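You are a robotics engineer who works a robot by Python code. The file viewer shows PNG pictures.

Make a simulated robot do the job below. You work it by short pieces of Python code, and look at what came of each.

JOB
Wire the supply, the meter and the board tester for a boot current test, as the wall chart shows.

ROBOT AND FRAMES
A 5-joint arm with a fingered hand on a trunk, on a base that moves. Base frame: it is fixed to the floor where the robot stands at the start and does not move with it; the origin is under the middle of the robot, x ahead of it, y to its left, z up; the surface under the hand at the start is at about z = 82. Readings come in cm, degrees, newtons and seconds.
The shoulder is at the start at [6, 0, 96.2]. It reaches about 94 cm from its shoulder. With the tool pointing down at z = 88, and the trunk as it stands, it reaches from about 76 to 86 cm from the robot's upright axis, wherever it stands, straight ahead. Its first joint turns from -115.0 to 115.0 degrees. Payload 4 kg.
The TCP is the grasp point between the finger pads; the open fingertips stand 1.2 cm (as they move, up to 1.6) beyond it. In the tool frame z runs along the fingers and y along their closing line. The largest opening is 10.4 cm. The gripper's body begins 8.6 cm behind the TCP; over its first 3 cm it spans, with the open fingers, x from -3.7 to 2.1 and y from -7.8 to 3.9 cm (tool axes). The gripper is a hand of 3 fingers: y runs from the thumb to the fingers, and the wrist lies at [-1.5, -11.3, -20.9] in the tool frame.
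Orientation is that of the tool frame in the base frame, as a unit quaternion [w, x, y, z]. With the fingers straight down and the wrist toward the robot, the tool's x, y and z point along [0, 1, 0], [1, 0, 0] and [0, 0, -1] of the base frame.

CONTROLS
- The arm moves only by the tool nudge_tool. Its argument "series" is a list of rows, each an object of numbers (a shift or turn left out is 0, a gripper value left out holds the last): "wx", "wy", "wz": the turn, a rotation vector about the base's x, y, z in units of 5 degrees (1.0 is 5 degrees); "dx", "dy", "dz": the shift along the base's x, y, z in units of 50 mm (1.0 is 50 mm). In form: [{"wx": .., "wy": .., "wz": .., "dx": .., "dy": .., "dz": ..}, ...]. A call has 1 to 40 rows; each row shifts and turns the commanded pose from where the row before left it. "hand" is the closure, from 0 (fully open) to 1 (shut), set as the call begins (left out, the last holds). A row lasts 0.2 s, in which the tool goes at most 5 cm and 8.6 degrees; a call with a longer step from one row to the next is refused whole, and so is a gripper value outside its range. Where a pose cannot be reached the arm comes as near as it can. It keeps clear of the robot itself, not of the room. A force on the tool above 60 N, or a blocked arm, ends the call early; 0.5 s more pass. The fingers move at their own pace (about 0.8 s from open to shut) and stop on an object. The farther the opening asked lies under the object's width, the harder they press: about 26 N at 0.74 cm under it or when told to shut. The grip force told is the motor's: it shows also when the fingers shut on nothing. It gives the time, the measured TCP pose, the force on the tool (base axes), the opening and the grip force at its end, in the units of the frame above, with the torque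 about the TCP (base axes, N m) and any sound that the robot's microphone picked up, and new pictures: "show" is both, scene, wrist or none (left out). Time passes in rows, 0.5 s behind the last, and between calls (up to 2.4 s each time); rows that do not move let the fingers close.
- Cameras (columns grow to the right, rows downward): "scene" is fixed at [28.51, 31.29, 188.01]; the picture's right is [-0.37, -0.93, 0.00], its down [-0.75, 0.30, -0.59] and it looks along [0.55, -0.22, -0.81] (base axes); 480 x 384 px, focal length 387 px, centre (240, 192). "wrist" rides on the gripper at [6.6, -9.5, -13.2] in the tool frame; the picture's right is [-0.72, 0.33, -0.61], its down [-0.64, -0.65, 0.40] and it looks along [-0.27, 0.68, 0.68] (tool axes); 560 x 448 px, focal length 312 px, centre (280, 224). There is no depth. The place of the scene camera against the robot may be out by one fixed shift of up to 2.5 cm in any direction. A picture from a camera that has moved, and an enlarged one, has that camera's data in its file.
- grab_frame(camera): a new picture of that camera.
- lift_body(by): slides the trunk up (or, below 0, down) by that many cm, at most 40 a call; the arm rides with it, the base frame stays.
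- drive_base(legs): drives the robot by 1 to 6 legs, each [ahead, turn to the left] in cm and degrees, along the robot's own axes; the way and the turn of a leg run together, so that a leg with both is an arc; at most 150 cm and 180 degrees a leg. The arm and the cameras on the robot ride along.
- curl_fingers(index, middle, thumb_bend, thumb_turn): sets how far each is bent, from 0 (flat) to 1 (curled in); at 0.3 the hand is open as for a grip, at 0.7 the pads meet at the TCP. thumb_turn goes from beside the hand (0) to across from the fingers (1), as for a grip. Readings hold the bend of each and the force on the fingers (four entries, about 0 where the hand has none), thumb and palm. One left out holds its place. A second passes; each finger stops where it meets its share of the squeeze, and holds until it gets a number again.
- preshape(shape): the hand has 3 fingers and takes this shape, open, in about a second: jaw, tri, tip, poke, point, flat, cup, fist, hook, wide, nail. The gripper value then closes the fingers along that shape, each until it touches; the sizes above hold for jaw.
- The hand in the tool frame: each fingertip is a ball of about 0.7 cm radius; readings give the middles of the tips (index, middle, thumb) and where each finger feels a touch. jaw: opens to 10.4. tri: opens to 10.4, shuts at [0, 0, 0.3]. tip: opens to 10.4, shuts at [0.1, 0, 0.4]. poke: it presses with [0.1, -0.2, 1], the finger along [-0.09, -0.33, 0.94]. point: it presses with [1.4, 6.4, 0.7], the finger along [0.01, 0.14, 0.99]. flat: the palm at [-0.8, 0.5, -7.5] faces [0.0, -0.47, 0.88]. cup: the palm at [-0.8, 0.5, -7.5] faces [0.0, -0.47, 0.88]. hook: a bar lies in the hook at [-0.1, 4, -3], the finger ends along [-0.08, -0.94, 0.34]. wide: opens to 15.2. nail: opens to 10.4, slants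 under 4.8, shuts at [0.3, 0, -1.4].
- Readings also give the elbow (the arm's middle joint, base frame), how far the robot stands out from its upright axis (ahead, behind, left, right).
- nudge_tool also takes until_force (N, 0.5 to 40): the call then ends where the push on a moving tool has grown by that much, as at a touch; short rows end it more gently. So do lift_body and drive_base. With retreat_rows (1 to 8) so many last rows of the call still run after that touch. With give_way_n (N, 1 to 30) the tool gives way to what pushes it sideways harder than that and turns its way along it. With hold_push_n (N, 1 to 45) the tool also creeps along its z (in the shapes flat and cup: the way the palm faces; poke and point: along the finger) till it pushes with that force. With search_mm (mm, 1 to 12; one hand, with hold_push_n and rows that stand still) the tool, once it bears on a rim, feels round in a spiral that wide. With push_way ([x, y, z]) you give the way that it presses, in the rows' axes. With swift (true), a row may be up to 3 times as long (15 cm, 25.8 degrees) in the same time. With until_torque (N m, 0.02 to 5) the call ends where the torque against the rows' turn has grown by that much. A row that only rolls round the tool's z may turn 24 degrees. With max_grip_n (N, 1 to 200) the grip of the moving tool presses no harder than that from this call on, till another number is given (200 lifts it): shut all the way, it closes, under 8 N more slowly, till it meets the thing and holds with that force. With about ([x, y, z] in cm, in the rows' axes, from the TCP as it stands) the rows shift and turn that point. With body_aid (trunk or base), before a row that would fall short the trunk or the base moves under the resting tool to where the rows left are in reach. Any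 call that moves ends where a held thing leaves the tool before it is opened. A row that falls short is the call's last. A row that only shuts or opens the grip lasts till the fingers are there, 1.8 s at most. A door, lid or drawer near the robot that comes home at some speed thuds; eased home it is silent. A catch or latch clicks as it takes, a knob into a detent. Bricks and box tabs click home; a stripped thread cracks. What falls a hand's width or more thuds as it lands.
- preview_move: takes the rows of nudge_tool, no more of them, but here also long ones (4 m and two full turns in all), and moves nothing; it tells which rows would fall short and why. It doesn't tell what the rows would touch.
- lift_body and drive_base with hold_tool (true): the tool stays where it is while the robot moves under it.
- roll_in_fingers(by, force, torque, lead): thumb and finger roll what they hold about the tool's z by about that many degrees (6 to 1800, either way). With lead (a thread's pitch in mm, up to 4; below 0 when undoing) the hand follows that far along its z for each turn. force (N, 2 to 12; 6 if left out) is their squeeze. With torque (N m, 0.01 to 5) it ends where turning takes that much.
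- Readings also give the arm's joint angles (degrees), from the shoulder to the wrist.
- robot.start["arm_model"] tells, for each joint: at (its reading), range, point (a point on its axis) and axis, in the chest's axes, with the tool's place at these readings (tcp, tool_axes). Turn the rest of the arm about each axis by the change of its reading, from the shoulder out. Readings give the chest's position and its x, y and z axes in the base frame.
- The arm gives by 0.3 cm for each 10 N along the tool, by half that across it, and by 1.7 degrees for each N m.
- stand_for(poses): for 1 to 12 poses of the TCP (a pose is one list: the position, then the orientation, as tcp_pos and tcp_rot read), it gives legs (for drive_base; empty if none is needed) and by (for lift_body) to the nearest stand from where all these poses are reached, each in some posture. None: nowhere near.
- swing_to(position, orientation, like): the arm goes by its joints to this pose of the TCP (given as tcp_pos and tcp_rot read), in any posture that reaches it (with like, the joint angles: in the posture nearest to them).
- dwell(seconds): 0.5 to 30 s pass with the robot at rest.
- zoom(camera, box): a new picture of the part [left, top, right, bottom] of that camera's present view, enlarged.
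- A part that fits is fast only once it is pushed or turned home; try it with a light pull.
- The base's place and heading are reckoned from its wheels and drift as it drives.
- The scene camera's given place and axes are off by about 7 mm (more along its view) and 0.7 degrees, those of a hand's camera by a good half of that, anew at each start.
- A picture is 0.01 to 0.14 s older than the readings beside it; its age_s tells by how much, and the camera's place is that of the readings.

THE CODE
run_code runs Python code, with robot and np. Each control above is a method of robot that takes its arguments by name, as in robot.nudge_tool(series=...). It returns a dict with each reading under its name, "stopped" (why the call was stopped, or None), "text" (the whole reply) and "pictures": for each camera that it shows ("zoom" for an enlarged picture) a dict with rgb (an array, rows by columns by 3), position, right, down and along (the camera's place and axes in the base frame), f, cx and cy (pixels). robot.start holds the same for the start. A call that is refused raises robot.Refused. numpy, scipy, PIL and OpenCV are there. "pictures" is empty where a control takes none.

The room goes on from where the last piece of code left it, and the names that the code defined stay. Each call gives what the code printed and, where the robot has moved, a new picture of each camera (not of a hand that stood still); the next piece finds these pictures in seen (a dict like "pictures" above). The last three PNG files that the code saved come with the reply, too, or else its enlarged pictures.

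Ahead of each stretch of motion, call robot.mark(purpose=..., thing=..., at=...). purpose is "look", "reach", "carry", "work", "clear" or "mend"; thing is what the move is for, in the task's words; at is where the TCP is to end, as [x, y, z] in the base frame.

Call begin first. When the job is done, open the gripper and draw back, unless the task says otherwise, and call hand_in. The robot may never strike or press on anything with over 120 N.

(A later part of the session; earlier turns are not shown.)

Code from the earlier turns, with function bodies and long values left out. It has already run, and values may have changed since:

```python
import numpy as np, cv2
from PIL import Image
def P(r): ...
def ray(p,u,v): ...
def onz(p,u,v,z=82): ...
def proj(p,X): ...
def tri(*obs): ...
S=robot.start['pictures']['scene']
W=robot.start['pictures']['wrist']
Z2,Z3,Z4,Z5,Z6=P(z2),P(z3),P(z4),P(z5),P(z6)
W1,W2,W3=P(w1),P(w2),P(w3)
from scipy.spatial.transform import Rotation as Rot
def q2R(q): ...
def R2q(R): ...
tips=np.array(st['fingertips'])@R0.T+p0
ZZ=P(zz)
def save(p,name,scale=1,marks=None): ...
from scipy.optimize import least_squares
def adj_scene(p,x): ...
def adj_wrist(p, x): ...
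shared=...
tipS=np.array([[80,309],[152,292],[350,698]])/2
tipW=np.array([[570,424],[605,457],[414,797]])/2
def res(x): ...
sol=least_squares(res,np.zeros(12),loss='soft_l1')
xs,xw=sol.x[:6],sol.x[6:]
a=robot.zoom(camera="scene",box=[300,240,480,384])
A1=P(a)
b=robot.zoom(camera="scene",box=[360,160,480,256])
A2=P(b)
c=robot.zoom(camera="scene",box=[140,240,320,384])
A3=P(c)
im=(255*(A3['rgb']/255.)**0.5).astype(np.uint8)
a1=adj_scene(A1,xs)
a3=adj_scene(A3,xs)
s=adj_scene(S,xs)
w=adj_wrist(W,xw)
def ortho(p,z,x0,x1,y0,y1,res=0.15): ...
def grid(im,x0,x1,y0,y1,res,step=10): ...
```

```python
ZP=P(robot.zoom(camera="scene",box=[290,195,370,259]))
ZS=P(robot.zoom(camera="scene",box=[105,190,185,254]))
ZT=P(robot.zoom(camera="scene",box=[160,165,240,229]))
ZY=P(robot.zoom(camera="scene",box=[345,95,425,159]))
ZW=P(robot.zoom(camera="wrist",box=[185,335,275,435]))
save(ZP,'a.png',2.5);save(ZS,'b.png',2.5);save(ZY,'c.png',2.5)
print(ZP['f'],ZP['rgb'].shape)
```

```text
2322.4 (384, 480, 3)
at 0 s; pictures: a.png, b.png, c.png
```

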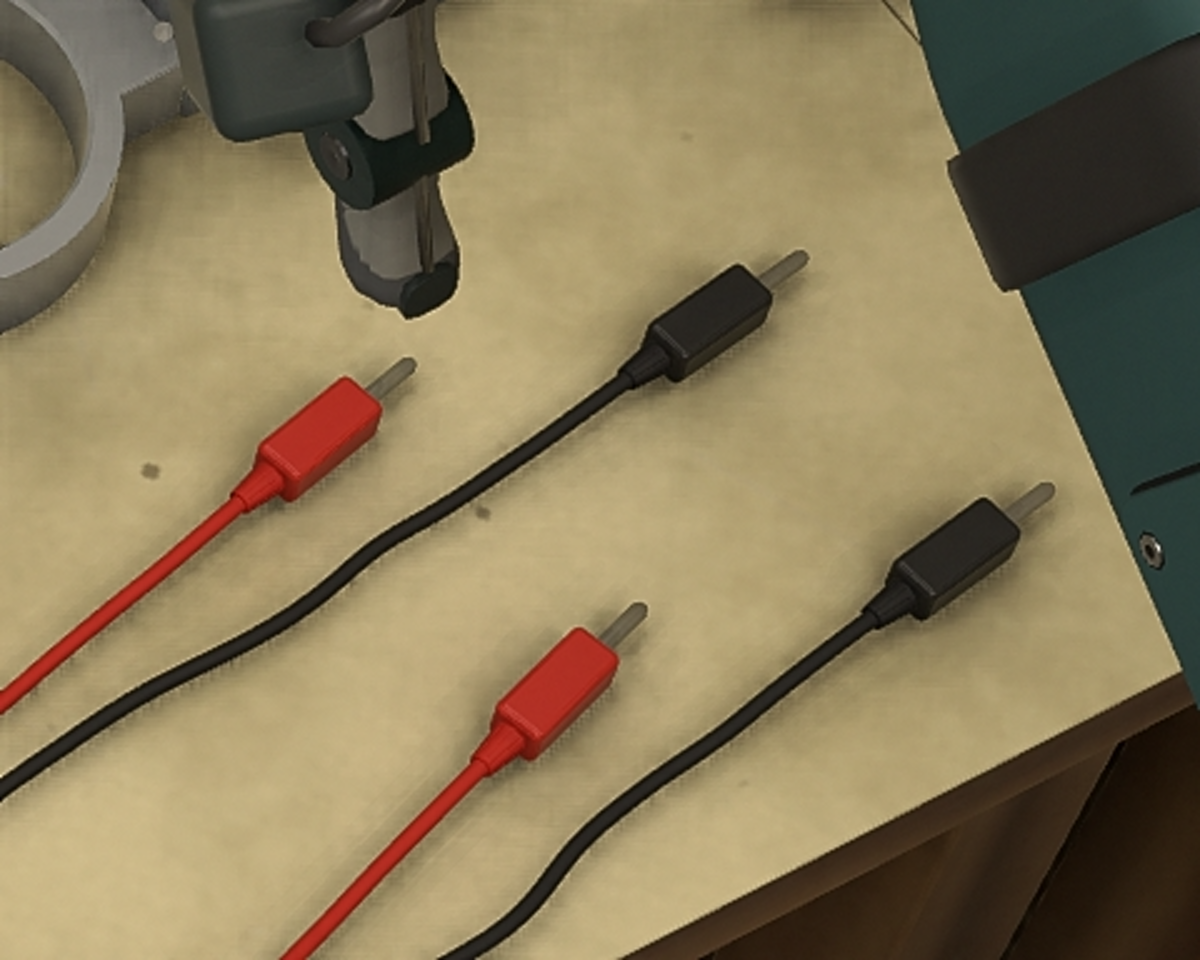

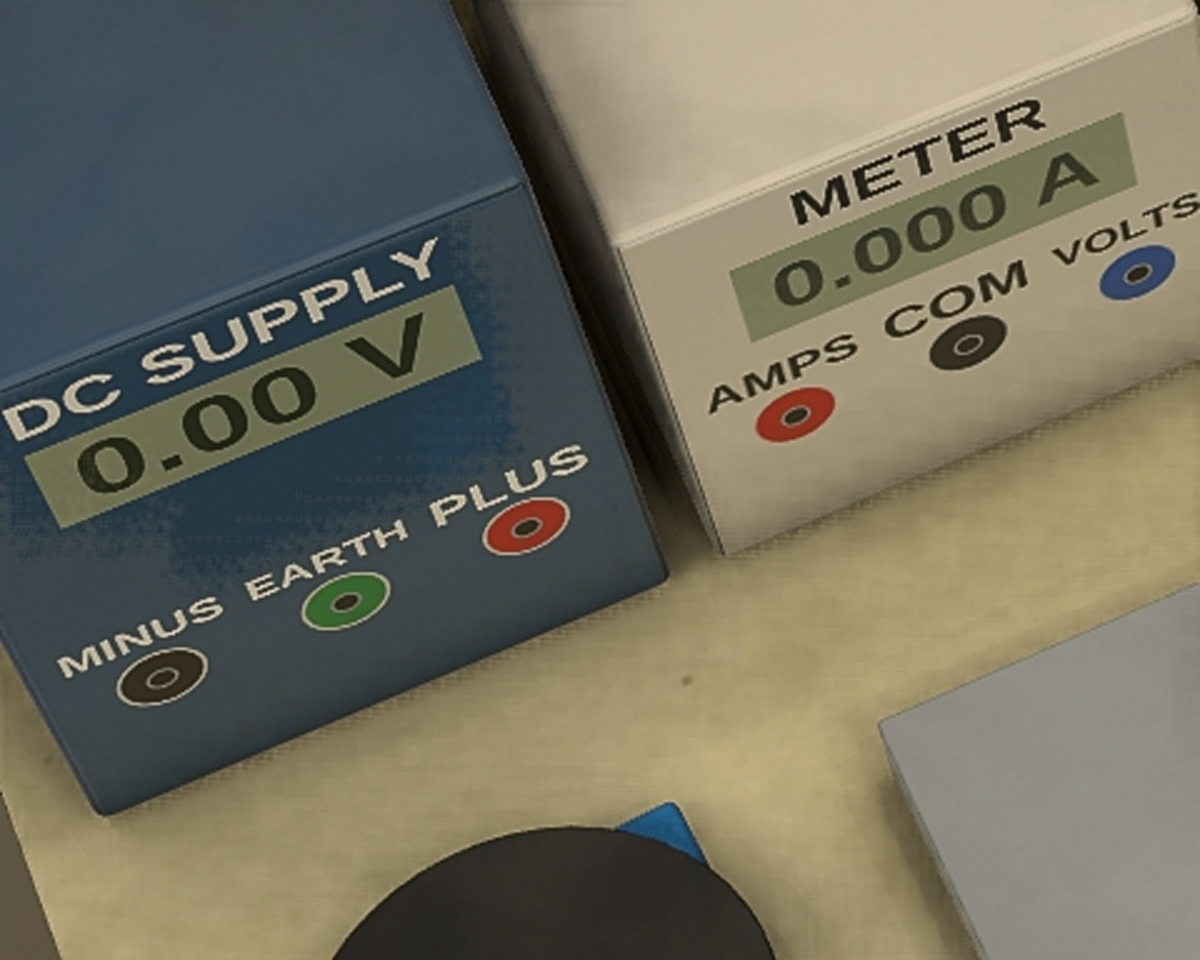

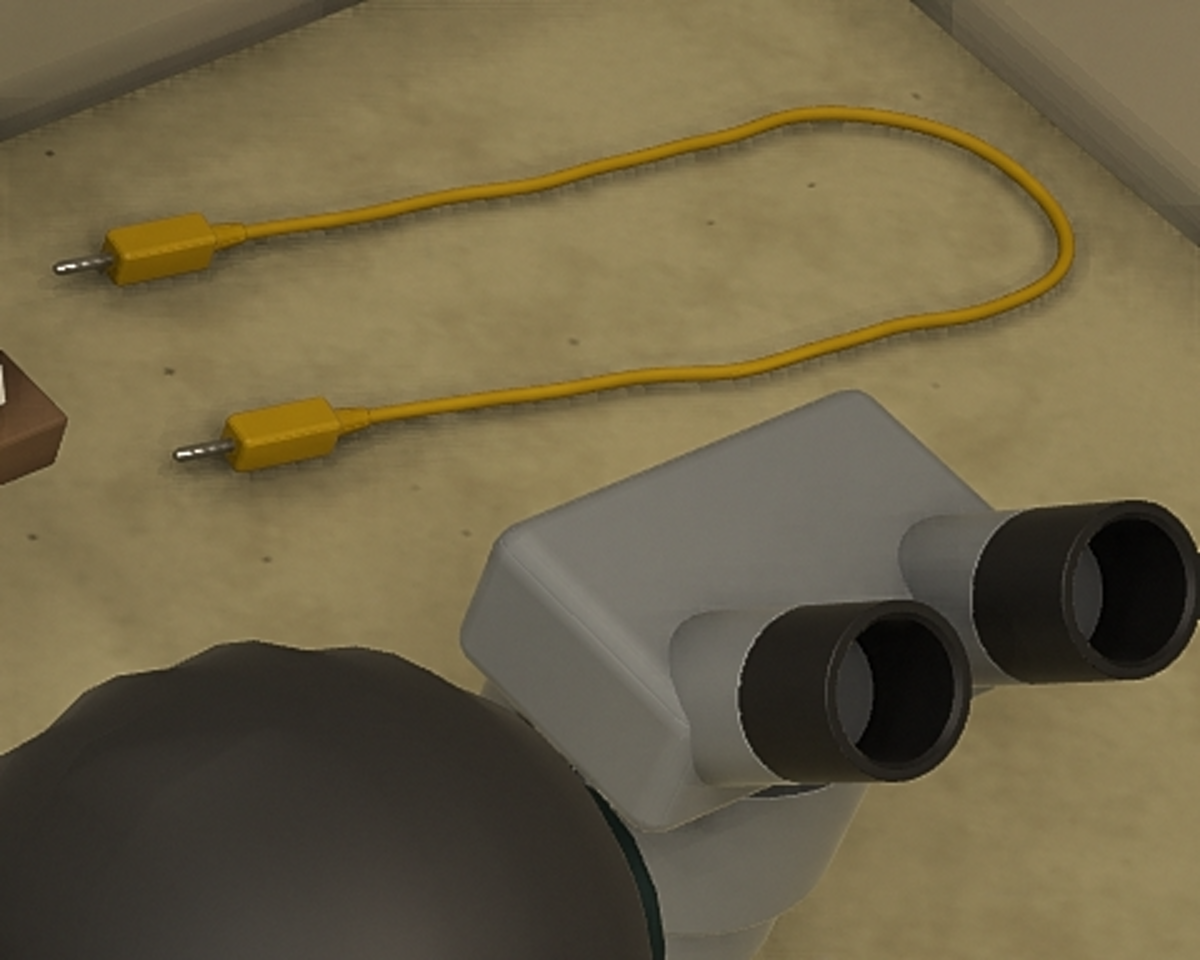

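```python
zp=adj_scene(ZP,xs)
def tri_z(p,top,bot,zb=82):
    B=onz(p,*bot,zb);o,d=ray(p,*top);t=((B[:2]-o[:2])@d[:2])/(d[:2]@d[:2]);return o+t*d
print(tri_z(zp,np.array([533,736])/2.5,np.array([531,762])/2.5))
C=np.array([onz(zp,u/2.5,v/2.5,83.2) for u,v in [(582,625),(622,657),(533,740),(491,710)]]);print(C,np.linalg.norm(C-np.roll(C,1,0),axis=1))
plugs={}
for n,tip,rear in [('r1',(415,361),(237,501)),('r2',(646,605),(480,770)),('b1',(807,254),(624,381)),('b2',(1054,486),(869,618))]:
    T=onz(zp,tip[0]/2.5,tip[1]/2.5,82.6);Rr=onz(zp,rear[0]/2.5,rear[1]/2.5,82.6)
    print(n,T,Rr,np.linalg.norm(T-Rr),np.degrees(np.arctan2(*(T-Rr)[1::-1])));plugs[n]=(T,Rr)
zy=adj_scene(ZY,xs)
for n,tip,rear in [('y1',(53,269),(245,232)),('y2',(173,455),(368,415))]:
    T=onz(zy,tip[0]/2.5,tip[1]/2.5,82.6);Rr=onz(zy,rear[0]/2.5,rear[1]/2.5,82.6)
    print(n,T,Rr,np.linalg.norm(T-Rr),np.degrees(np.arctan2(*(T-Rr)[1::-1])));plugs[n]=(T,Rr)
print([onz(zy,u/2.5,v/2.5,82.6) for u,v in [(173,455),(232,444),(335,422),(368,415)]])
def clen(p,pts,sc=1):
    X=np.array([onz(p,u/sc,v/sc,82.2) for u,v in pts]);return np.linalg.norm(np.diff(X,axis=0),axis=1).sum()
z3a=adj_scene(Z3,xs)
print('red',clen(z3a,[(226,122),(165,172),(115,206),(75,242),(54,272),(50,295),(60,318),(80,331),(105,331),(135,315),(165,300),(190,275),(215,260),(245,228),(285,187)]))
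print('blk',clen(z3a,[(320,92),(280,120),(240,150),(200,170),(165,195),(145,218),(141,240),(152,262),(180,275),(210,273),(245,256),(290,228),(310,205),(380,152)]))
print('yel',clen(zy,[(245,232),(380,212),(530,185),(700,143),(810,113),(900,119),(990,153),(1050,203),(1068,250),(1040,288),(980,313),(890,328),(740,370),(620,379),(368,415)],2.5))
# microscope head
w3a=adj_wrist(W3,xw)
for n,a,b in [('head backL',(505,535),(186,229)),('head frontL',(690,735),(186,306))]:
    print(n,*tri((zy,a[0]/2.5,a[1]/2.5),(w3a,*b)))
print(onz(zy,858/2.5,391/2.5,98))
```

```text
[ 70.34 -13.07  82.99]
[[ 72.13 -15.17  83.2 ]
 [ 71.17 -15.55  83.2 ]
 [ 70.18 -12.93  83.2 ]
 [ 71.1  -12.48  83.2 ]] [2.87 1.03 2.8  1.02]
r1 [ 79.29 -15.34  82.6 ] [ 77.65 -10.25  82.6 ] 5.354022047551417 -72.12851408269104
r2 [ 72.3 -16.9  82.6] [ 70.22 -11.86  82.6 ] 5.443370982963097 -67.57495056282377
b1 [ 78.53 -24.44  82.6 ] [ 77.2 -19.2  82.6] 5.414335322098049 -75.77400797566143
b2 [ 71.6  -26.23  82.6 ] [ 70.32 -20.99  82.6 ] 5.387995298750621 -76.26648378363214
y1 [117.96 -50.2   82.6 ] [117.3  -55.63  82.6 ] 5.46373307169565 83.05078610822639
y2 [110.88 -49.42  82.6 ] [110.27 -54.83  82.6 ] 5.441496765006662 83.48879605127692
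[array([110.88, -49.42,  82.6 ]), array([110.66, -51.03,  82.6 ]), array([110.36, -53.9 ,  82.6 ]), array([110.27, -54.83,  82.6 ])]
red 48.39782178841636
blk 47.83190277913023
yel 46.66478173621419
head backL [ 94.59 -43.45  97.13] [0. 0.]
head frontL [ 88.04 -43.46  97.44] [0.09 0.09]
[ 94.79 -52.39  98.  ]
at 0 s; pictures: none, as the robot has not moved
```

```python
am=robot.start['arm_model'];JI=[0,1,3,5,6]
AT=np.array(am['at'])[JI];PT=np.array(am['point'])[JI];AX=np.array(am['axis'])[JI];AX/=np.linalg.norm(AX,axis=1)[:,None]
RNG=np.array(am['range'])[JI]
TA=np.array(am['tool_axes']).T;u_,_,v_=np.linalg.svd(TA);TA=u_@v_
def Rz(a): return Rot.from_euler('z',a,degrees=True).as_matrix()
def fk(q,base,full=False):
    # base = (x,y,heading,chest z)
    R=Rz(base[2]);t=np.array([base[0],base[1],base[3]],float);pts=[]
    for i in range(5):
        pts.append(R@PT[i]+t)
        Ri=Rot.from_rotvec(AX[i]*np.radians(q[i]-AT[i])).as_matrix()
        t=t+R@(PT[i]-Ri@PT[i]);R=R@Ri
    p=R@np.array(am['tcp'])+t
    return (p,R@TA,np.array(pts)) if full else (p,R@TA)
RAX=TA.T@AX[4];WR=TA.T@(PT[3]-np.array(am['tcp']))
print(RAX,WR,fk(AT,(-0.01,0.02,0,96.18)))
def hv(h): return np.array([np.cos(np.radians(h)),np.sin(np.radians(h)),0])
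UP=np.array([0,0,1.])
def Rtool(head,phi,rho,m=1,pitch=0):
    # pin heading, lean of the fingers toward the pin, roll about the pin (finger side down), m=1: fingers left of the pin
    a=hv(head);l=np.cross(UP,a)*m;ph,ro=np.radians([phi,rho]);dn=-UP
    if pitch:
        pp=np.radians(pitch);a,dn=a*np.cos(pp)+UP*np.sin(pp),a*np.sin(pp)-UP*np.cos(pp)
    y=l*np.cos(ro)+dn*np.sin(ro);d=dn*np.cos(ro)-l*np.sin(ro)
    z=d*np.cos(ph)+a*np.sin(ph);return np.stack([np.cross(y,z),y,z],1)
def planar_err(p,R,base):
    w=p+R@WR;r=R@RAX;e=w[:2]-np.array(base[:2]);e/=np.linalg.norm(e)
    return e[0]*r[1]-e[1]*r[0]
def ik(p,R,base):
    w=p+R@WR;r=R@RAX;e=w[:2]-np.array(base[:2]);D=np.linalg.norm(e);e=e/D
    j1=-((np.degrees(np.arctan2(e[1],e[0]))-base[2]+180)%360-180)
    h=D-6;v=w[2]-base[3];L1,L2=34.14,35.66;d=np.hypot(h,v)
    c=np.clip((d*d-L1*L1-L2*L2)/(2*L1*L2),-1,1);el=np.degrees(np.arccos(c))
    a1=np.degrees(np.arctan2(h,v)%(2*np.pi))-np.degrees(np.arctan2(L2*np.sin(np.radians(el)),L1+L2*c))
    j2=a1-6.3;j4=el+12.3;j6=np.degrees(np.arctan2(r[:2]@e,r[2])%(2*np.pi))-j2-j4
    q=np.array([j1,j2,j4,j6,0.]);_,R1=fk(q,base);rv=Rot.from_matrix(R1.T@R).as_rotvec();q[4]=np.degrees(rv@RAX)
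    f=lambda q:np.r_[fk(q,base)[0]-p,Rot.from_matrix(fk(q,base)[1].T@R).as_rotvec()*10]
    s_=least_squares(f,q);return s_.x,np.linalg.norm(s_.fun)
from scipy.optimize import brentq
def solve_phi(c,head,base,rho=0,m=1,lo=-30,hi=75):
    try: return brentq(lambda ph:planar_err(np.array(c),Rtool(head,ph,rho,m),base),lo,hi)
    except ValueError: return np.nan
def solve_rho(c,head,phi,base,m=1,pitch=0):
    return brentq(lambda ro:planar_err(np.array(c),Rtool(head,phi,ro,m,pitch),base),-30,85)
SOCK={'SM':np.array([94.9,44.8,86.45]),'SP':np.array([95.63,37.27,86.45]),'AM':np.array([96.11,31.53,86.5]),'CO':np.array([96.6,27.83,86.45]),'TP':np.array([97.59,17.75,86.4]),'TM':np.array([97.95,13.04,86.5])}
def pl(n):
    T,Rr=plugs[n];a=(T-Rr)/np.linalg.norm(T-Rr);return T-3.3*a,np.degrees(np.arctan2(a[1],a[0]))
for b in [(25,2.6),(32,3.2),(38,4),(32,8),(36,10),(38,14),(30,14)]:
    B=(*b,8,128)
    ph={n:solve_phi(*pl(n),B) for n in['r1','r2','b1','b2']}
    ph['r2drag95']=solve_phi([71,-9,82.6],-95,B);ph['r2drag110']=solve_phi([72,-8,82.6],-110,B)
    print(b,{k:round(v) if v==v else v for k,v in ph.items()},{k:round(solve_rho(v-1.7*hv(5.3),5.3,28,B)) for k,v in SOCK.items()})
```

```text
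[0.  0.6 0.8] [ -1.52 -11.34 -20.93] (array([ 68.33,   1.08, 120.27]), array([[ 0.,  1.,  0.],
       [ 1., -0., -0.],
       [-0.,  0., -1.]]))
(25, 2.6) {'r1': 28, 'r2': 39, 'b1': 34, 'b2': 40, 'r2drag95': 8, 'r2drag110': -4} {'SM': 28, 'SP': 30, 'AM': 32, 'CO': 33, 'TP': 37, 'TM': 38}
(32, 3.2) {'r1': 31, 'r2': 45, 'b1': 40, 'b2': 49, 'r2drag95': 10, 'r2drag110': -2} {'SM': 26, 'SP': 29, 'AM': 31, 'CO': 33, 'TP': 36, 'TM': 38}
(38, 4) {'r1': 35, 'r2': 53, 'b1': 46, 'b2': 61, 'r2drag95': 13, 'r2drag110': 1} {'SM': 25, 'SP': 28, 'AM': 30, 'CO': 32, 'TP': 36, 'TM': 38}
(32, 8) {'r1': 38, 'r2': 57, 'b1': 47, 'b2': 60, 'r2drag95': 15, 'r2drag110': 3} {'SM': 28, 'SP': 31, 'AM': 33, 'CO': 34, 'TP': 38, 'TM': 39}
(36, 10) {'r1': 44, 'r2': nan, 'b1': 57, 'b2': nan, 'r2drag95': 19, 'r2drag110': 6} {'SM': 28, 'SP': 31, 'AM': 33, 'CO': 34, 'TP': 38, 'TM': 40}
(38, 14) {'r1': 56, 'r2': nan, 'b1': nan, 'b2': nan, 'r2drag95': 24, 'r2drag110': 10} {'SM': 29, 'SP': 32, 'AM': 34, 'CO': 36, 'TP': 40, 'TM': 42}
(30, 14) {'r1': 47, 'r2': nan, 'b1': 57, 'b2': nan, 'r2drag95': 19, 'r2drag110': 7} {'SM': 30, 'SP': 33, 'AM': 35, 'CO': 36, 'TP': 40, 'TM': 42}
at 0 s; pictures: none, as the robot has not moved
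```

```python
def brief(r,keys=('stopped','time_s','tcp_pos','tcp_rot','wrist_force','ft_torque','gripper_width','grip_force','fingertips','finger forces','joint angles','robot x, y, heading','chest position')):
    global cur
    cur=r
    for k in keys:
        if k in r: print(k,':',r[k])
    extra=[k for k in r if k not in robot.start and k!='pictures']
    for k in extra: print('*',k,':',r[k])
c,h=pl('r2')
robot.mark(purpose='reach',thing='red lead, near plug',at=[float(x) for x in c])
r=robot.preshape(shape='tip');print(r['text'])
r=robot.lift_body(by=28,hold_tool=True);brief(r)
if not r['stopped']:
    r=robot.drive_base(legs=[[24,5]],hold_tool=True);print(r['text']);cur=r
```

```text
time_s: 0.9
tcp_pos: [68.4, 1.09, 120.21]
tcp_rot: [0.001, 0.708, 0.706, -0.002]
wrist_force: [-0.5, 0.4, 0.3]
ft_torque: [0.0, 0.02, 0.03]
gripper_width: 10.28
grip_force: 0.1
shape: tip
bend: [0.31, 0.9, 0.3, 0.97]
finger forces: [0.0, 0.0, 0.0, 0.0, 0.0, 0.0]
fingertips: [[0.1, 5.8, 0.28], [-0.91, -0.31, -4.41], [-0.1, -5.93, 0.16]]
joint angles: [0.4, 29.0, 0.0, 38.3, 0.0, 75.7, -0.3]
elbow: [25.84, -0.19, 123.94]
trunk travel left (down, up): [-47.5, 51.5]
robot x, y, heading: [0.01, 0.44, 0.2]
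stands out: [75.0, 28.6, 32.6, 32.6]
chest position: [-0.01, 0.02, 96.18]
chest axes: [[1.0, 0.0, 0.0], [0.0, 1.0, -0.0001], [0.0, 0.0001, 1.0]]
stopped : None
time_s : 5.5
tcp_pos : [68.29, 0.99, 120.2]
tcp_rot : [0.001, 0.708, 0.706, -0.002]
wrist_force : [-1.2, 0.2, 0.1]
ft_torque : [0.02, -0.03, -0.02]
gripper_width : 10.38
grip_force : 0.0
fingertips : [[0.11, 5.76, 0.17], [-0.88, -0.34, -4.75], [0.11, -6.03, 0.17]]
finger forces : [0.1, 0.0, 0.0, 0.0, 0.1, 0.0]
joint angles : [0.4, 24.5, 0.0, 91.4, 0.0, 27.1, -0.3]
robot x, y, heading : [0.01, 0.44, 0.2]
chest position : [0.05, -0.01, 124.0]
time_s: 9.4
tcp_pos: [68.95, 1.23, 120.44]
tcp_rot: [0.004, 0.709, 0.705, -0.005]
wrist_force: [-0.1, -0.1, -0.2]
ft_torque: [-0.02, 0.02, 0.0]
gripper_width: 10.38
grip_force: 0.0
shape: tip
bend: [0.3, 0.93, 0.3, 0.97]
finger forces: [0.0, 0.0, 0.0, 0.1, 0.0, 0.0]
fingertips: [[0.11, 5.76, 0.17], [-0.88, -0.34, -4.75], [0.11, -6.03, 0.17]]
joint angles: [4.5, 0.9, 0.0, 122.7, 0.0, 19.4, -1.1]
elbow: [25.99, 0.82, 157.6]
trunk travel left (down, up): [-75.3, 23.7]
robot x, y, heading: [15.91, 0.75, 2.9]
stands out: [60.0, 28.6, 32.6, 32.6]
chest position: [15.76, 0.52, 124.04]
chest axes: [[0.9985, 0.0547, -0.0003], [-0.0547, 0.9985, -0.0001], [0.0003, 0.0001, 1.0]]
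cut short: leg 1
at 9 s; pictures: scene, wrist
```

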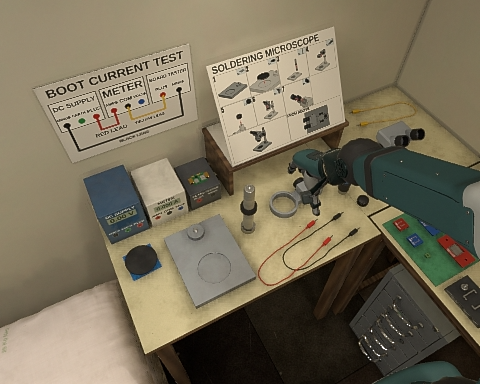

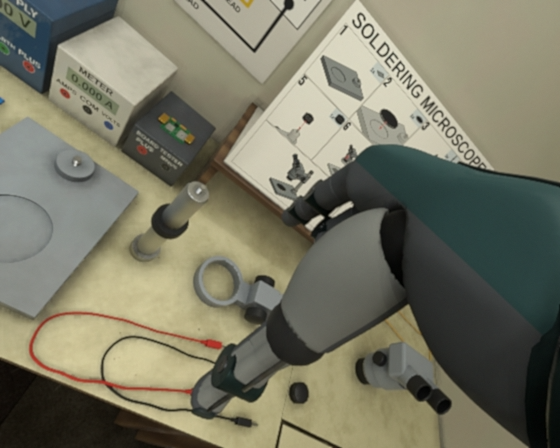

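```python
views=[W,seen['wrist']]
r=robot.drive_base(legs=[[8,2]]);brief(r)
A1=P(robot.zoom(camera="scene",box=[300,240,480,384]));save(A1,'a.png',2)
```

```text
stopped : None
time_s : 10.7
tcp_pos : [76.96, 3.66, 120.34]
tcp_rot : [0.003, 0.697, 0.717, -0.005]
wrist_force : [-0.4, -0.6, 0.3]
ft_torque : [0.05, 0.05, -0.01]
gripper_width : 10.38
grip_force : 0.1
fingertips : [[0.11, 5.76, 0.17], [-0.88, -0.34, -4.75], [0.11, -6.03, 0.17]]
finger forces : [0.0, 0.1, 0.1, 0.1, 0.0, 0.0]
joint angles : [4.5, 1.0, 0.0, 122.7, 0.0, 19.4, -1.1]
robot x, y, heading : [23.92, 0.98, 5.0]
chest position : [23.83, 1.13, 123.94]
at 11 s; pictures: scene, wrist, a.png
```

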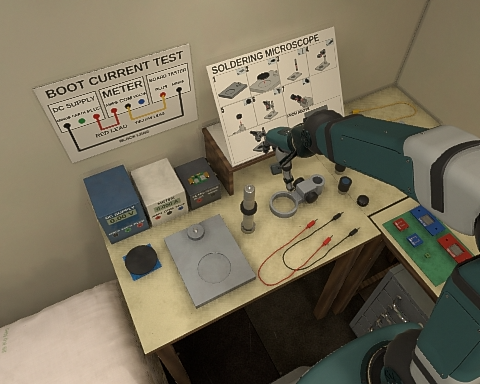

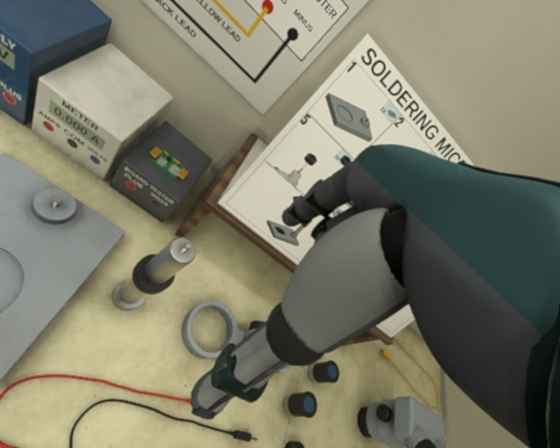

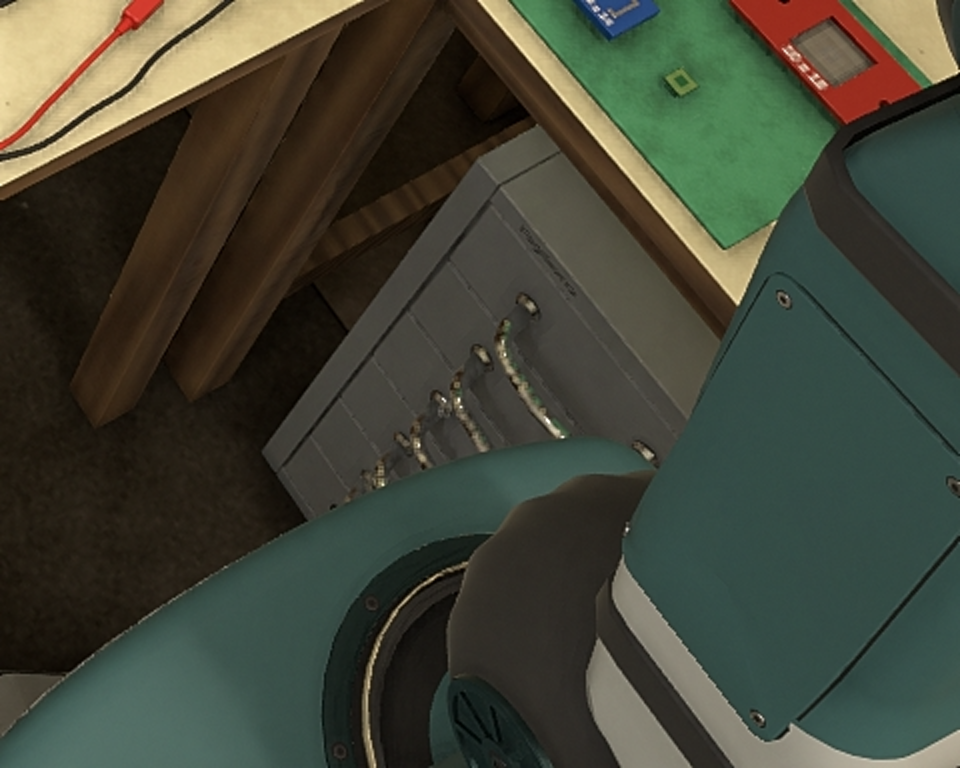

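```python
views.append(seen['wrist'])
def pose(r=None):
    r=r or cur;return np.array(r['tcp_pos'],float),q2R(r['tcp_rot'])
def base_of(r=None):
    r=r or cur;c=r['chest position'];ax=r['chest axes'][0];return (c[0],c[1],np.degrees(np.arctan2(ax[1],ax[0])),c[2])
def joints(r=None): return np.array((r or cur)['joint angles'])[JI]
def orient(p,pitch,roll,base):
    # the orientation that the 5 joints give at TCP p, for a pitch of the roll axis and a roll angle
    R=Rot.from_rotvec(AX[1]*np.radians(pitch-AT[1:4].sum())).as_matrix()@Rot.from_rotvec(AX[4]*np.radians(roll-AT[4])).as_matrix()@TA
    R=Rz(AT[0])@R;off=-(R@WR);e=np.array(p[:2])-np.array(base[:2])
    yaw=np.degrees(np.arctan2(e[1],e[0])-np.arcsin(off[1]/np.linalg.norm(e)))
    return Rz(yaw)@R
def pr_of(p,R,base):
    q,e=ik(p,R,base);return q[1:4].sum(),q[4]
def rows_from(poses,start=None):
    p,R=start or pose();rows=[]
    for p2,R2 in poses:
        d=(p2-p)/5;w=np.degrees(Rot.from_matrix(R2@R.T).as_rotvec())/5
        rows.append(dict(dx=float(d[0]),dy=float(d[1]),dz=float(d[2]),wx=float(w[0]),wy=float(w[1]),wz=float(w[2])));p,R=p2,R2
    return rows
from scipy.interpolate import PchipInterpolator
def flow(ways,vmax=3.0,wmax=5.0,base=None,start=None,ease=True):
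    # ways: list of (p,R) or (p,(pitch,roll)); one smooth path through them
    base=base or base_of();p0,R0=start or pose();K=[np.r_[p0,pr_of(p0,R0,base)]]
    for p,o in ways: K.append(np.r_[p,pr_of(np.array(p,float),o,base) if np.shape(o)==(3,3) else o])
    K=np.array(K);seg=np.maximum(np.linalg.norm(np.diff(K[:,:3],axis=0),axis=1)/vmax,np.linalg.norm(np.diff(K[:,3:],axis=0),axis=1)/wmax)+1e-3
    t=np.r_[0,np.cumsum(seg)];f=PchipInterpolator(t,K) if len(K)>2 else (lambda s:K[0]+np.outer(np.atleast_1d(s)/t[-1],K[1]-K[0]))
    n=int(min(40,np.ceil(t[-1]*(1.15 if ease else 1))+(1 if ease else 0)));u=np.arange(1,n+1)/n
    if ease: u=0.55*u+0.45*(3*u*u-2*u**3)
    return [(k[:3],orient(k[:3],k[3],k[4],base)) for k in f(u*t[-1])]
def chk(rows):
    a=np.array([[r[k] for k in('dx','dy','dz','wx','wy','wz')] for r in rows])*5
    print(len(rows),'rows, max step',np.linalg.norm(a[:,:3],axis=1).max().round(2),np.linalg.norm(a[:,3:],axis=1).max().round(2))
B=base_of();print(B,fk(joints(),B)[0],pose()[0]);print(np.degrees(Rot.from_matrix(orient(pose()[0],*pr_of(*pose(),B),B)@pose()[1].T).as_rotvec()))
c,h=pl('r2');phi=solve_phi(c,h,B);Rg=Rtool(h,phi,0);print(c,h,phi,ik(c,Rg,B))
pre=c+np.array([0,0,5.5])-0.6*Rg[:,2]
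path=flow([(pre,Rg)]);rows=rows_from(path);chk(rows)
print(robot.preview_move(series=rows)['text'])
for p,R in path[::3]: print(p,ik(p,R,B))
```

```text
(23.83, 1.13, np.float64(5.1638224679324285), 123.94) [ 76.98   3.66 120.29] [ 76.96   3.66 120.34]
[-0.04 -0.    0.47]
[ 71.04 -13.85  82.6 ] -67.57495056282377 36.05667103055414 (array([ 23.28,  63.34, 128.78, -61.87, -52.18]), np.float64(0.3449117948706877))
16 rows, max step 2.79 3.25
would fall short: row 11 (row 11: the arm can't take that pose from this posture; short by 1.9 cm and 2.0 degrees; no clear posture reaches the last pose from here; it does with the tool turned by [6.0, 12.0, -7.0] degrees about the base axes; with body_aid the robot looks for a place from which the rows are in reach)
fingertips at the last pose, as now bent (base frame): [[76.2, -11.3, 88.3], [69.8, -11.8, 92.9], [65.4, -16.1, 88.5]]
[ 76.72   2.98 119.09] (array([  5.12,   1.47, 124.46,  16.73,  -3.59]), np.float64(0.05676839366438732))
[ 75.7    0.09 113.74] (array([  8.01,   5.04, 131.41,   4.04, -12.39]), np.float64(0.09538047124882804))
[ 74.4   -3.62 106.89] (array([ 11.85,  13.34, 137.72, -13.36, -23.67]), np.float64(0.1523716658531402))
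[73.02 -7.53 99.66] (array([ 16.07,  26.58, 140.51, -32.32, -35.56]), np.float64(0.22111413598222354))
[ 71.78 -11.03  93.18] (array([ 19.98,  41.09, 139.1 , -48.06, -46.18]), np.float64(0.2891968425582884))
[ 70.91 -13.52  88.59] (array([ 22.82,  51.85, 135.86, -57.44, -53.69]), np.float64(0.3403792474502703))
at 11 s; pictures: scene, wrist
```

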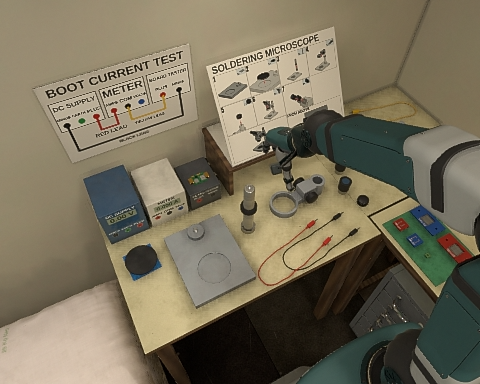

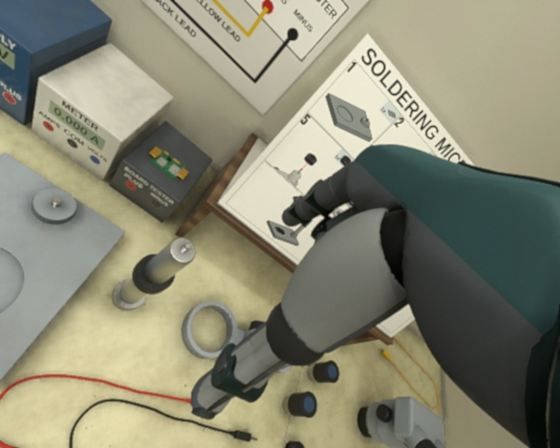

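```python
def axis_xy(base): return np.array(base[:2])+6*hv(base[2])[:2]
def planar_err(p,R,base):
    w=p+R@WR;r=R@RAX;e=w[:2]-axis_xy(base);e/=np.linalg.norm(e)
    return e[0]*r[1]-e[1]*r[0]
def ik(p,R,base):
    w=p+R@WR;r=R@RAX;e=w[:2]-axis_xy(base);h=np.linalg.norm(e);e=e/h
    j1=-((np.degrees(np.arctan2(e[1],e[0]))-base[2]+180)%360-180)
    v=w[2]-base[3];L1,L2=34.14,35.66;d=np.hypot(h,v)
    c=np.clip((d*d-L1*L1-L2*L2)/(2*L1*L2),-1,1);el=np.degrees(np.arccos(c))
    a1=np.degrees(np.arctan2(h,v)%(2*np.pi))-np.degrees(np.arctan2(L2*np.sin(np.radians(el)),L1+L2*c))
    j2=a1-6.3;j4=el+12.3;j6=np.degrees(np.arctan2(r[:2]@e,r[2])%(2*np.pi))-j2-j4
    q=np.array([j1,j2,j4,j6,0.]);_,R1=fk(q,base);rv=Rot.from_matrix(R1.T@R).as_rotvec();q[4]=np.degrees(rv@RAX)
    f=lambda q:np.r_[fk(q,base)[0]-p,Rot.from_matrix(fk(q,base)[1].T@R).as_rotvec()*10]
    s_=least_squares(f,q);return s_.x,round(float(np.linalg.norm(s_.fun)),3)
def orient(p,pitch,roll,base):
    R=Rot.from_rotvec(AX[1]*np.radians(pitch-AT[1:4].sum())).as_matrix()@Rot.from_rotvec(AX[4]*np.radians(roll-AT[4])).as_matrix()@TA
    R=Rz(AT[0])@R;off=-(R@WR);e=np.array(p[:2])-axis_xy(base)
    yaw=np.degrees(np.arctan2(e[1],e[0])-np.arcsin(off[1]/np.linalg.norm(e)))
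    return Rz(yaw)@R
print(np.degrees(Rot.from_matrix(orient(pose()[0],*pr_of(*pose(),B),B)@pose()[1].T).as_rotvec()))
print({n:round(solve_phi(*pl(n),B),1) for n in['r1','r2','b1','b2']},{k:round(solve_rho(v-1.7*hv(5.3),5.3,35,B)) for k,v in SOCK.items()})
c,h=pl('r2');phi=solve_phi(c,h,B);Rg=Rtool(h,phi,0);print(c,h,phi,ik(c,Rg,B))
pre=c+np.array([0,0,5.5])-0.6*Rg[:,2]
path=flow([(pre,Rg)]);rows=rows_from(path);chk(rows)
print(robot.preview_move(series=rows)['text'])
print(robot.preview_move(series=rows_from(path+flow([(c,Rg)],start=path[-1])))['text'])
for p,R in path[::3]: print(p,ik(p,R,B))
```

```text
[-0.04 -0.   -0.04]
{'r1': 28.6, 'r2': 40.0, 'b1': 35.9, 'b2': 43.1} {'SM': 24, 'SP': 28, 'AM': 30, 'CO': 32, 'TP': 37, 'TM': 39}
[ 71.04 -13.85  82.6 ] -67.57495056282377 39.99364330860915 (array([ 23.19,  64.96, 129.  , -66.23, -54.35]), 0.001)
16 rows, max step 2.8 3.42
every row is in reach
fingertips at the last pose, as now bent (base frame): [[76.1, -11.3, 88.3], [69.6, -11.5, 92.7], [65.3, -16.0, 88.4]]
every row is in reach
fingertips at the last pose, as now bent (base frame): [[76.3, -11.7, 82.4], [69.7, -11.8, 86.8], [65.4, -16.3, 82.4]]
[ 76.72   2.98 119.09] (array([  5.15,   1.42, 124.57,  16.57,  -3.23]), 0.001)
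[ 75.7    0.1  113.74] (array([  8.04,   4.91, 131.83,   3.23, -12.15]), 0.001)
[ 74.39  -3.61 106.88] (array([ 11.87,  13.33, 138.46, -15.17, -23.58]), 0.001)
[73.01 -7.51 99.64] (array([ 16.08,  27.08, 141.38, -35.35, -35.64]), 0.001)
[ 71.77 -11.01  93.16] (array([ 19.99,  42.25, 139.83, -52.12, -46.45]), 0.001)
[ 70.89 -13.49  88.56] (array([ 22.83,  53.45, 136.34, -62.06, -54.11]), 0.001)
at 11 s; pictures: scene, wrist
```

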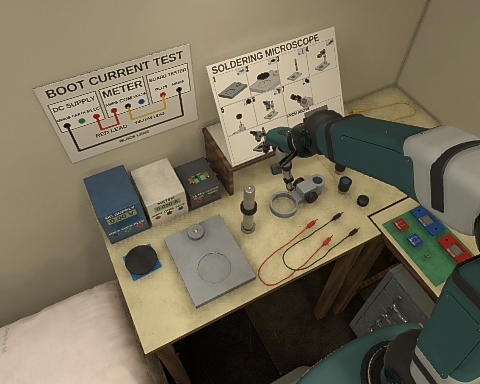

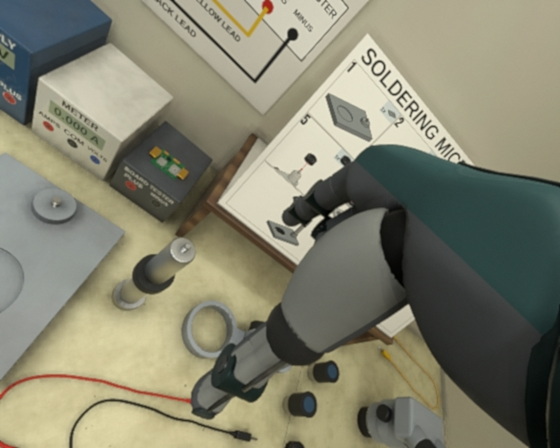

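```python
def wzoom(X,half=45,p=None,cam='wrist'):
    p=p or seen[cam];u,v=proj(p,X);H,Wd=p['rgb'].shape[:2];hw,hh=half,half*0.8
    u=min(max(u,hw),Wd-hw);v=min(max(v,hh),H-hh)
    return P(robot.zoom(camera=cam,box=[int(u-hw),int(v-hh),int(u-hw)+int(2*hw),int(v-hh)+int(2*hh)]))
V1=[wzoom(SOCK['AM']+[0,1,0],55),wzoom(SOCK['TP']+[0,0,0],55),wzoom(pl('b1')[0],45)]
V1full=seen['wrist']
r=robot.nudge_tool(series=rows,hand=0.74);brief(r)
print(pre,np.degrees(Rot.from_matrix(Rg@pose()[1].T).as_rotvec()))
Image.fromarray(np.hstack([v['rgb'] for v in V1])).save('a.png')
```

```text
stopped : None
time_s : 14.4
tcp_pos : [70.82, -13.57, 88.46]
tcp_rot : [0.285, 0.523, 0.781, -0.187]
wrist_force : [-0.2, 0.1, 0.0]
ft_torque : [-0.01, 0.0, -0.01]
gripper_width : 2.89
grip_force : 0.0
fingertips : [[0.02, 2.0, 0.39], [-0.88, -0.34, -4.75], [-0.01, -2.18, 0.3]]
finger forces : [0.1, 0.0, 0.1, 0.1, 0.0, 0.1]
joint angles : [22.8, 53.8, 0.0, 136.1, 0.0, -62.2, -53.9]
robot x, y, heading : [23.9, 0.98, 4.9]
chest position : [23.77, 1.05, 124.05]
* joints allow a turn about the tool's z of : [0.0, 0.0]
[ 70.89 -13.49  88.56] [-0.25  0.27 -0.08]
at 14 s; pictures: scene, wrist, a.png
```

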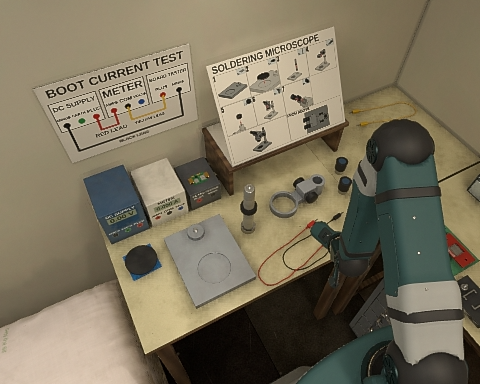

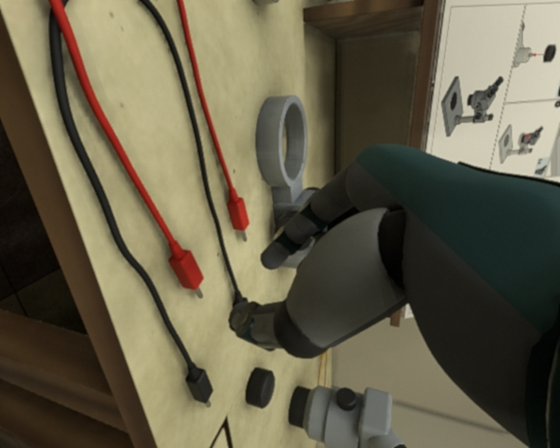

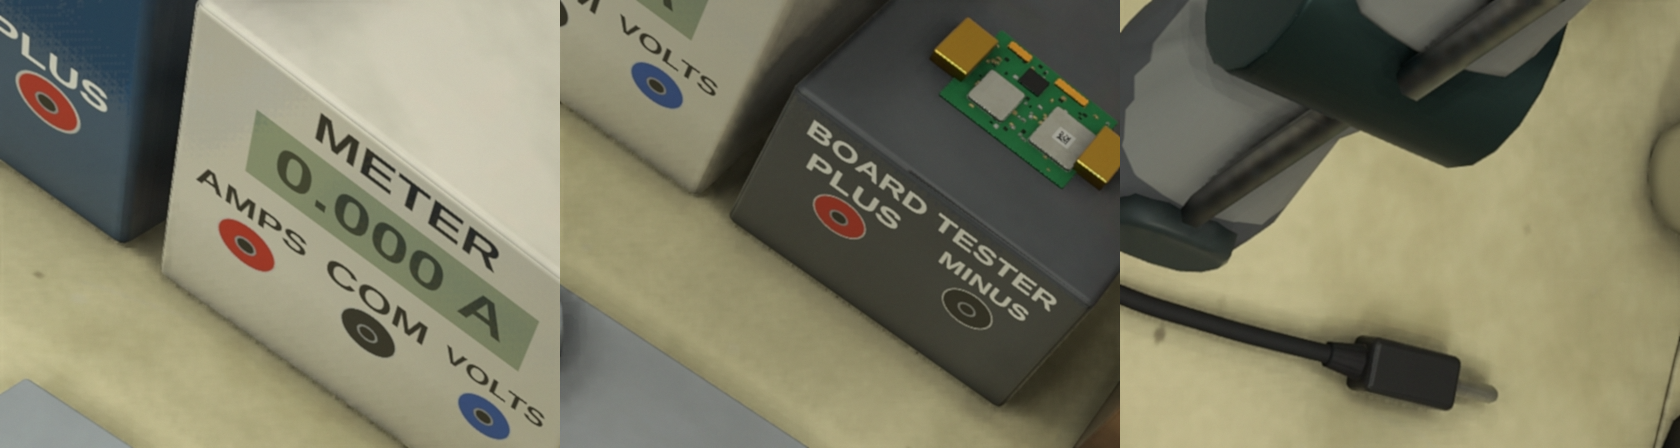

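```python
def tips_base(r=None):
    r=r or cur;p,R=pose(r);return np.array(r['fingertips'])@R.T+p
V2full=seen['wrist'];cur2=cur
V2=[P(robot.zoom(camera='wrist',box=[140,185,300,313])),P(robot.zoom(camera='wrist',box=[150,280,320,416]))]
T,Rr=plugs['r2']
mk=[T,Rr,*plugs['r1'],*plugs['b2'],*tips_base()]
save(adj_wrist(V2[0],xw),'a.png',2,mk);save(adj_wrist(V2[1],xw),'b.png',2,mk)
SZ=P(robot.zoom(camera='scene',box=[290,200,380,272]));save(adj_scene(SZ,xs),'c.png',2,mk)
```

```text
at 14 s; pictures: a.png, b.png, c.png
```

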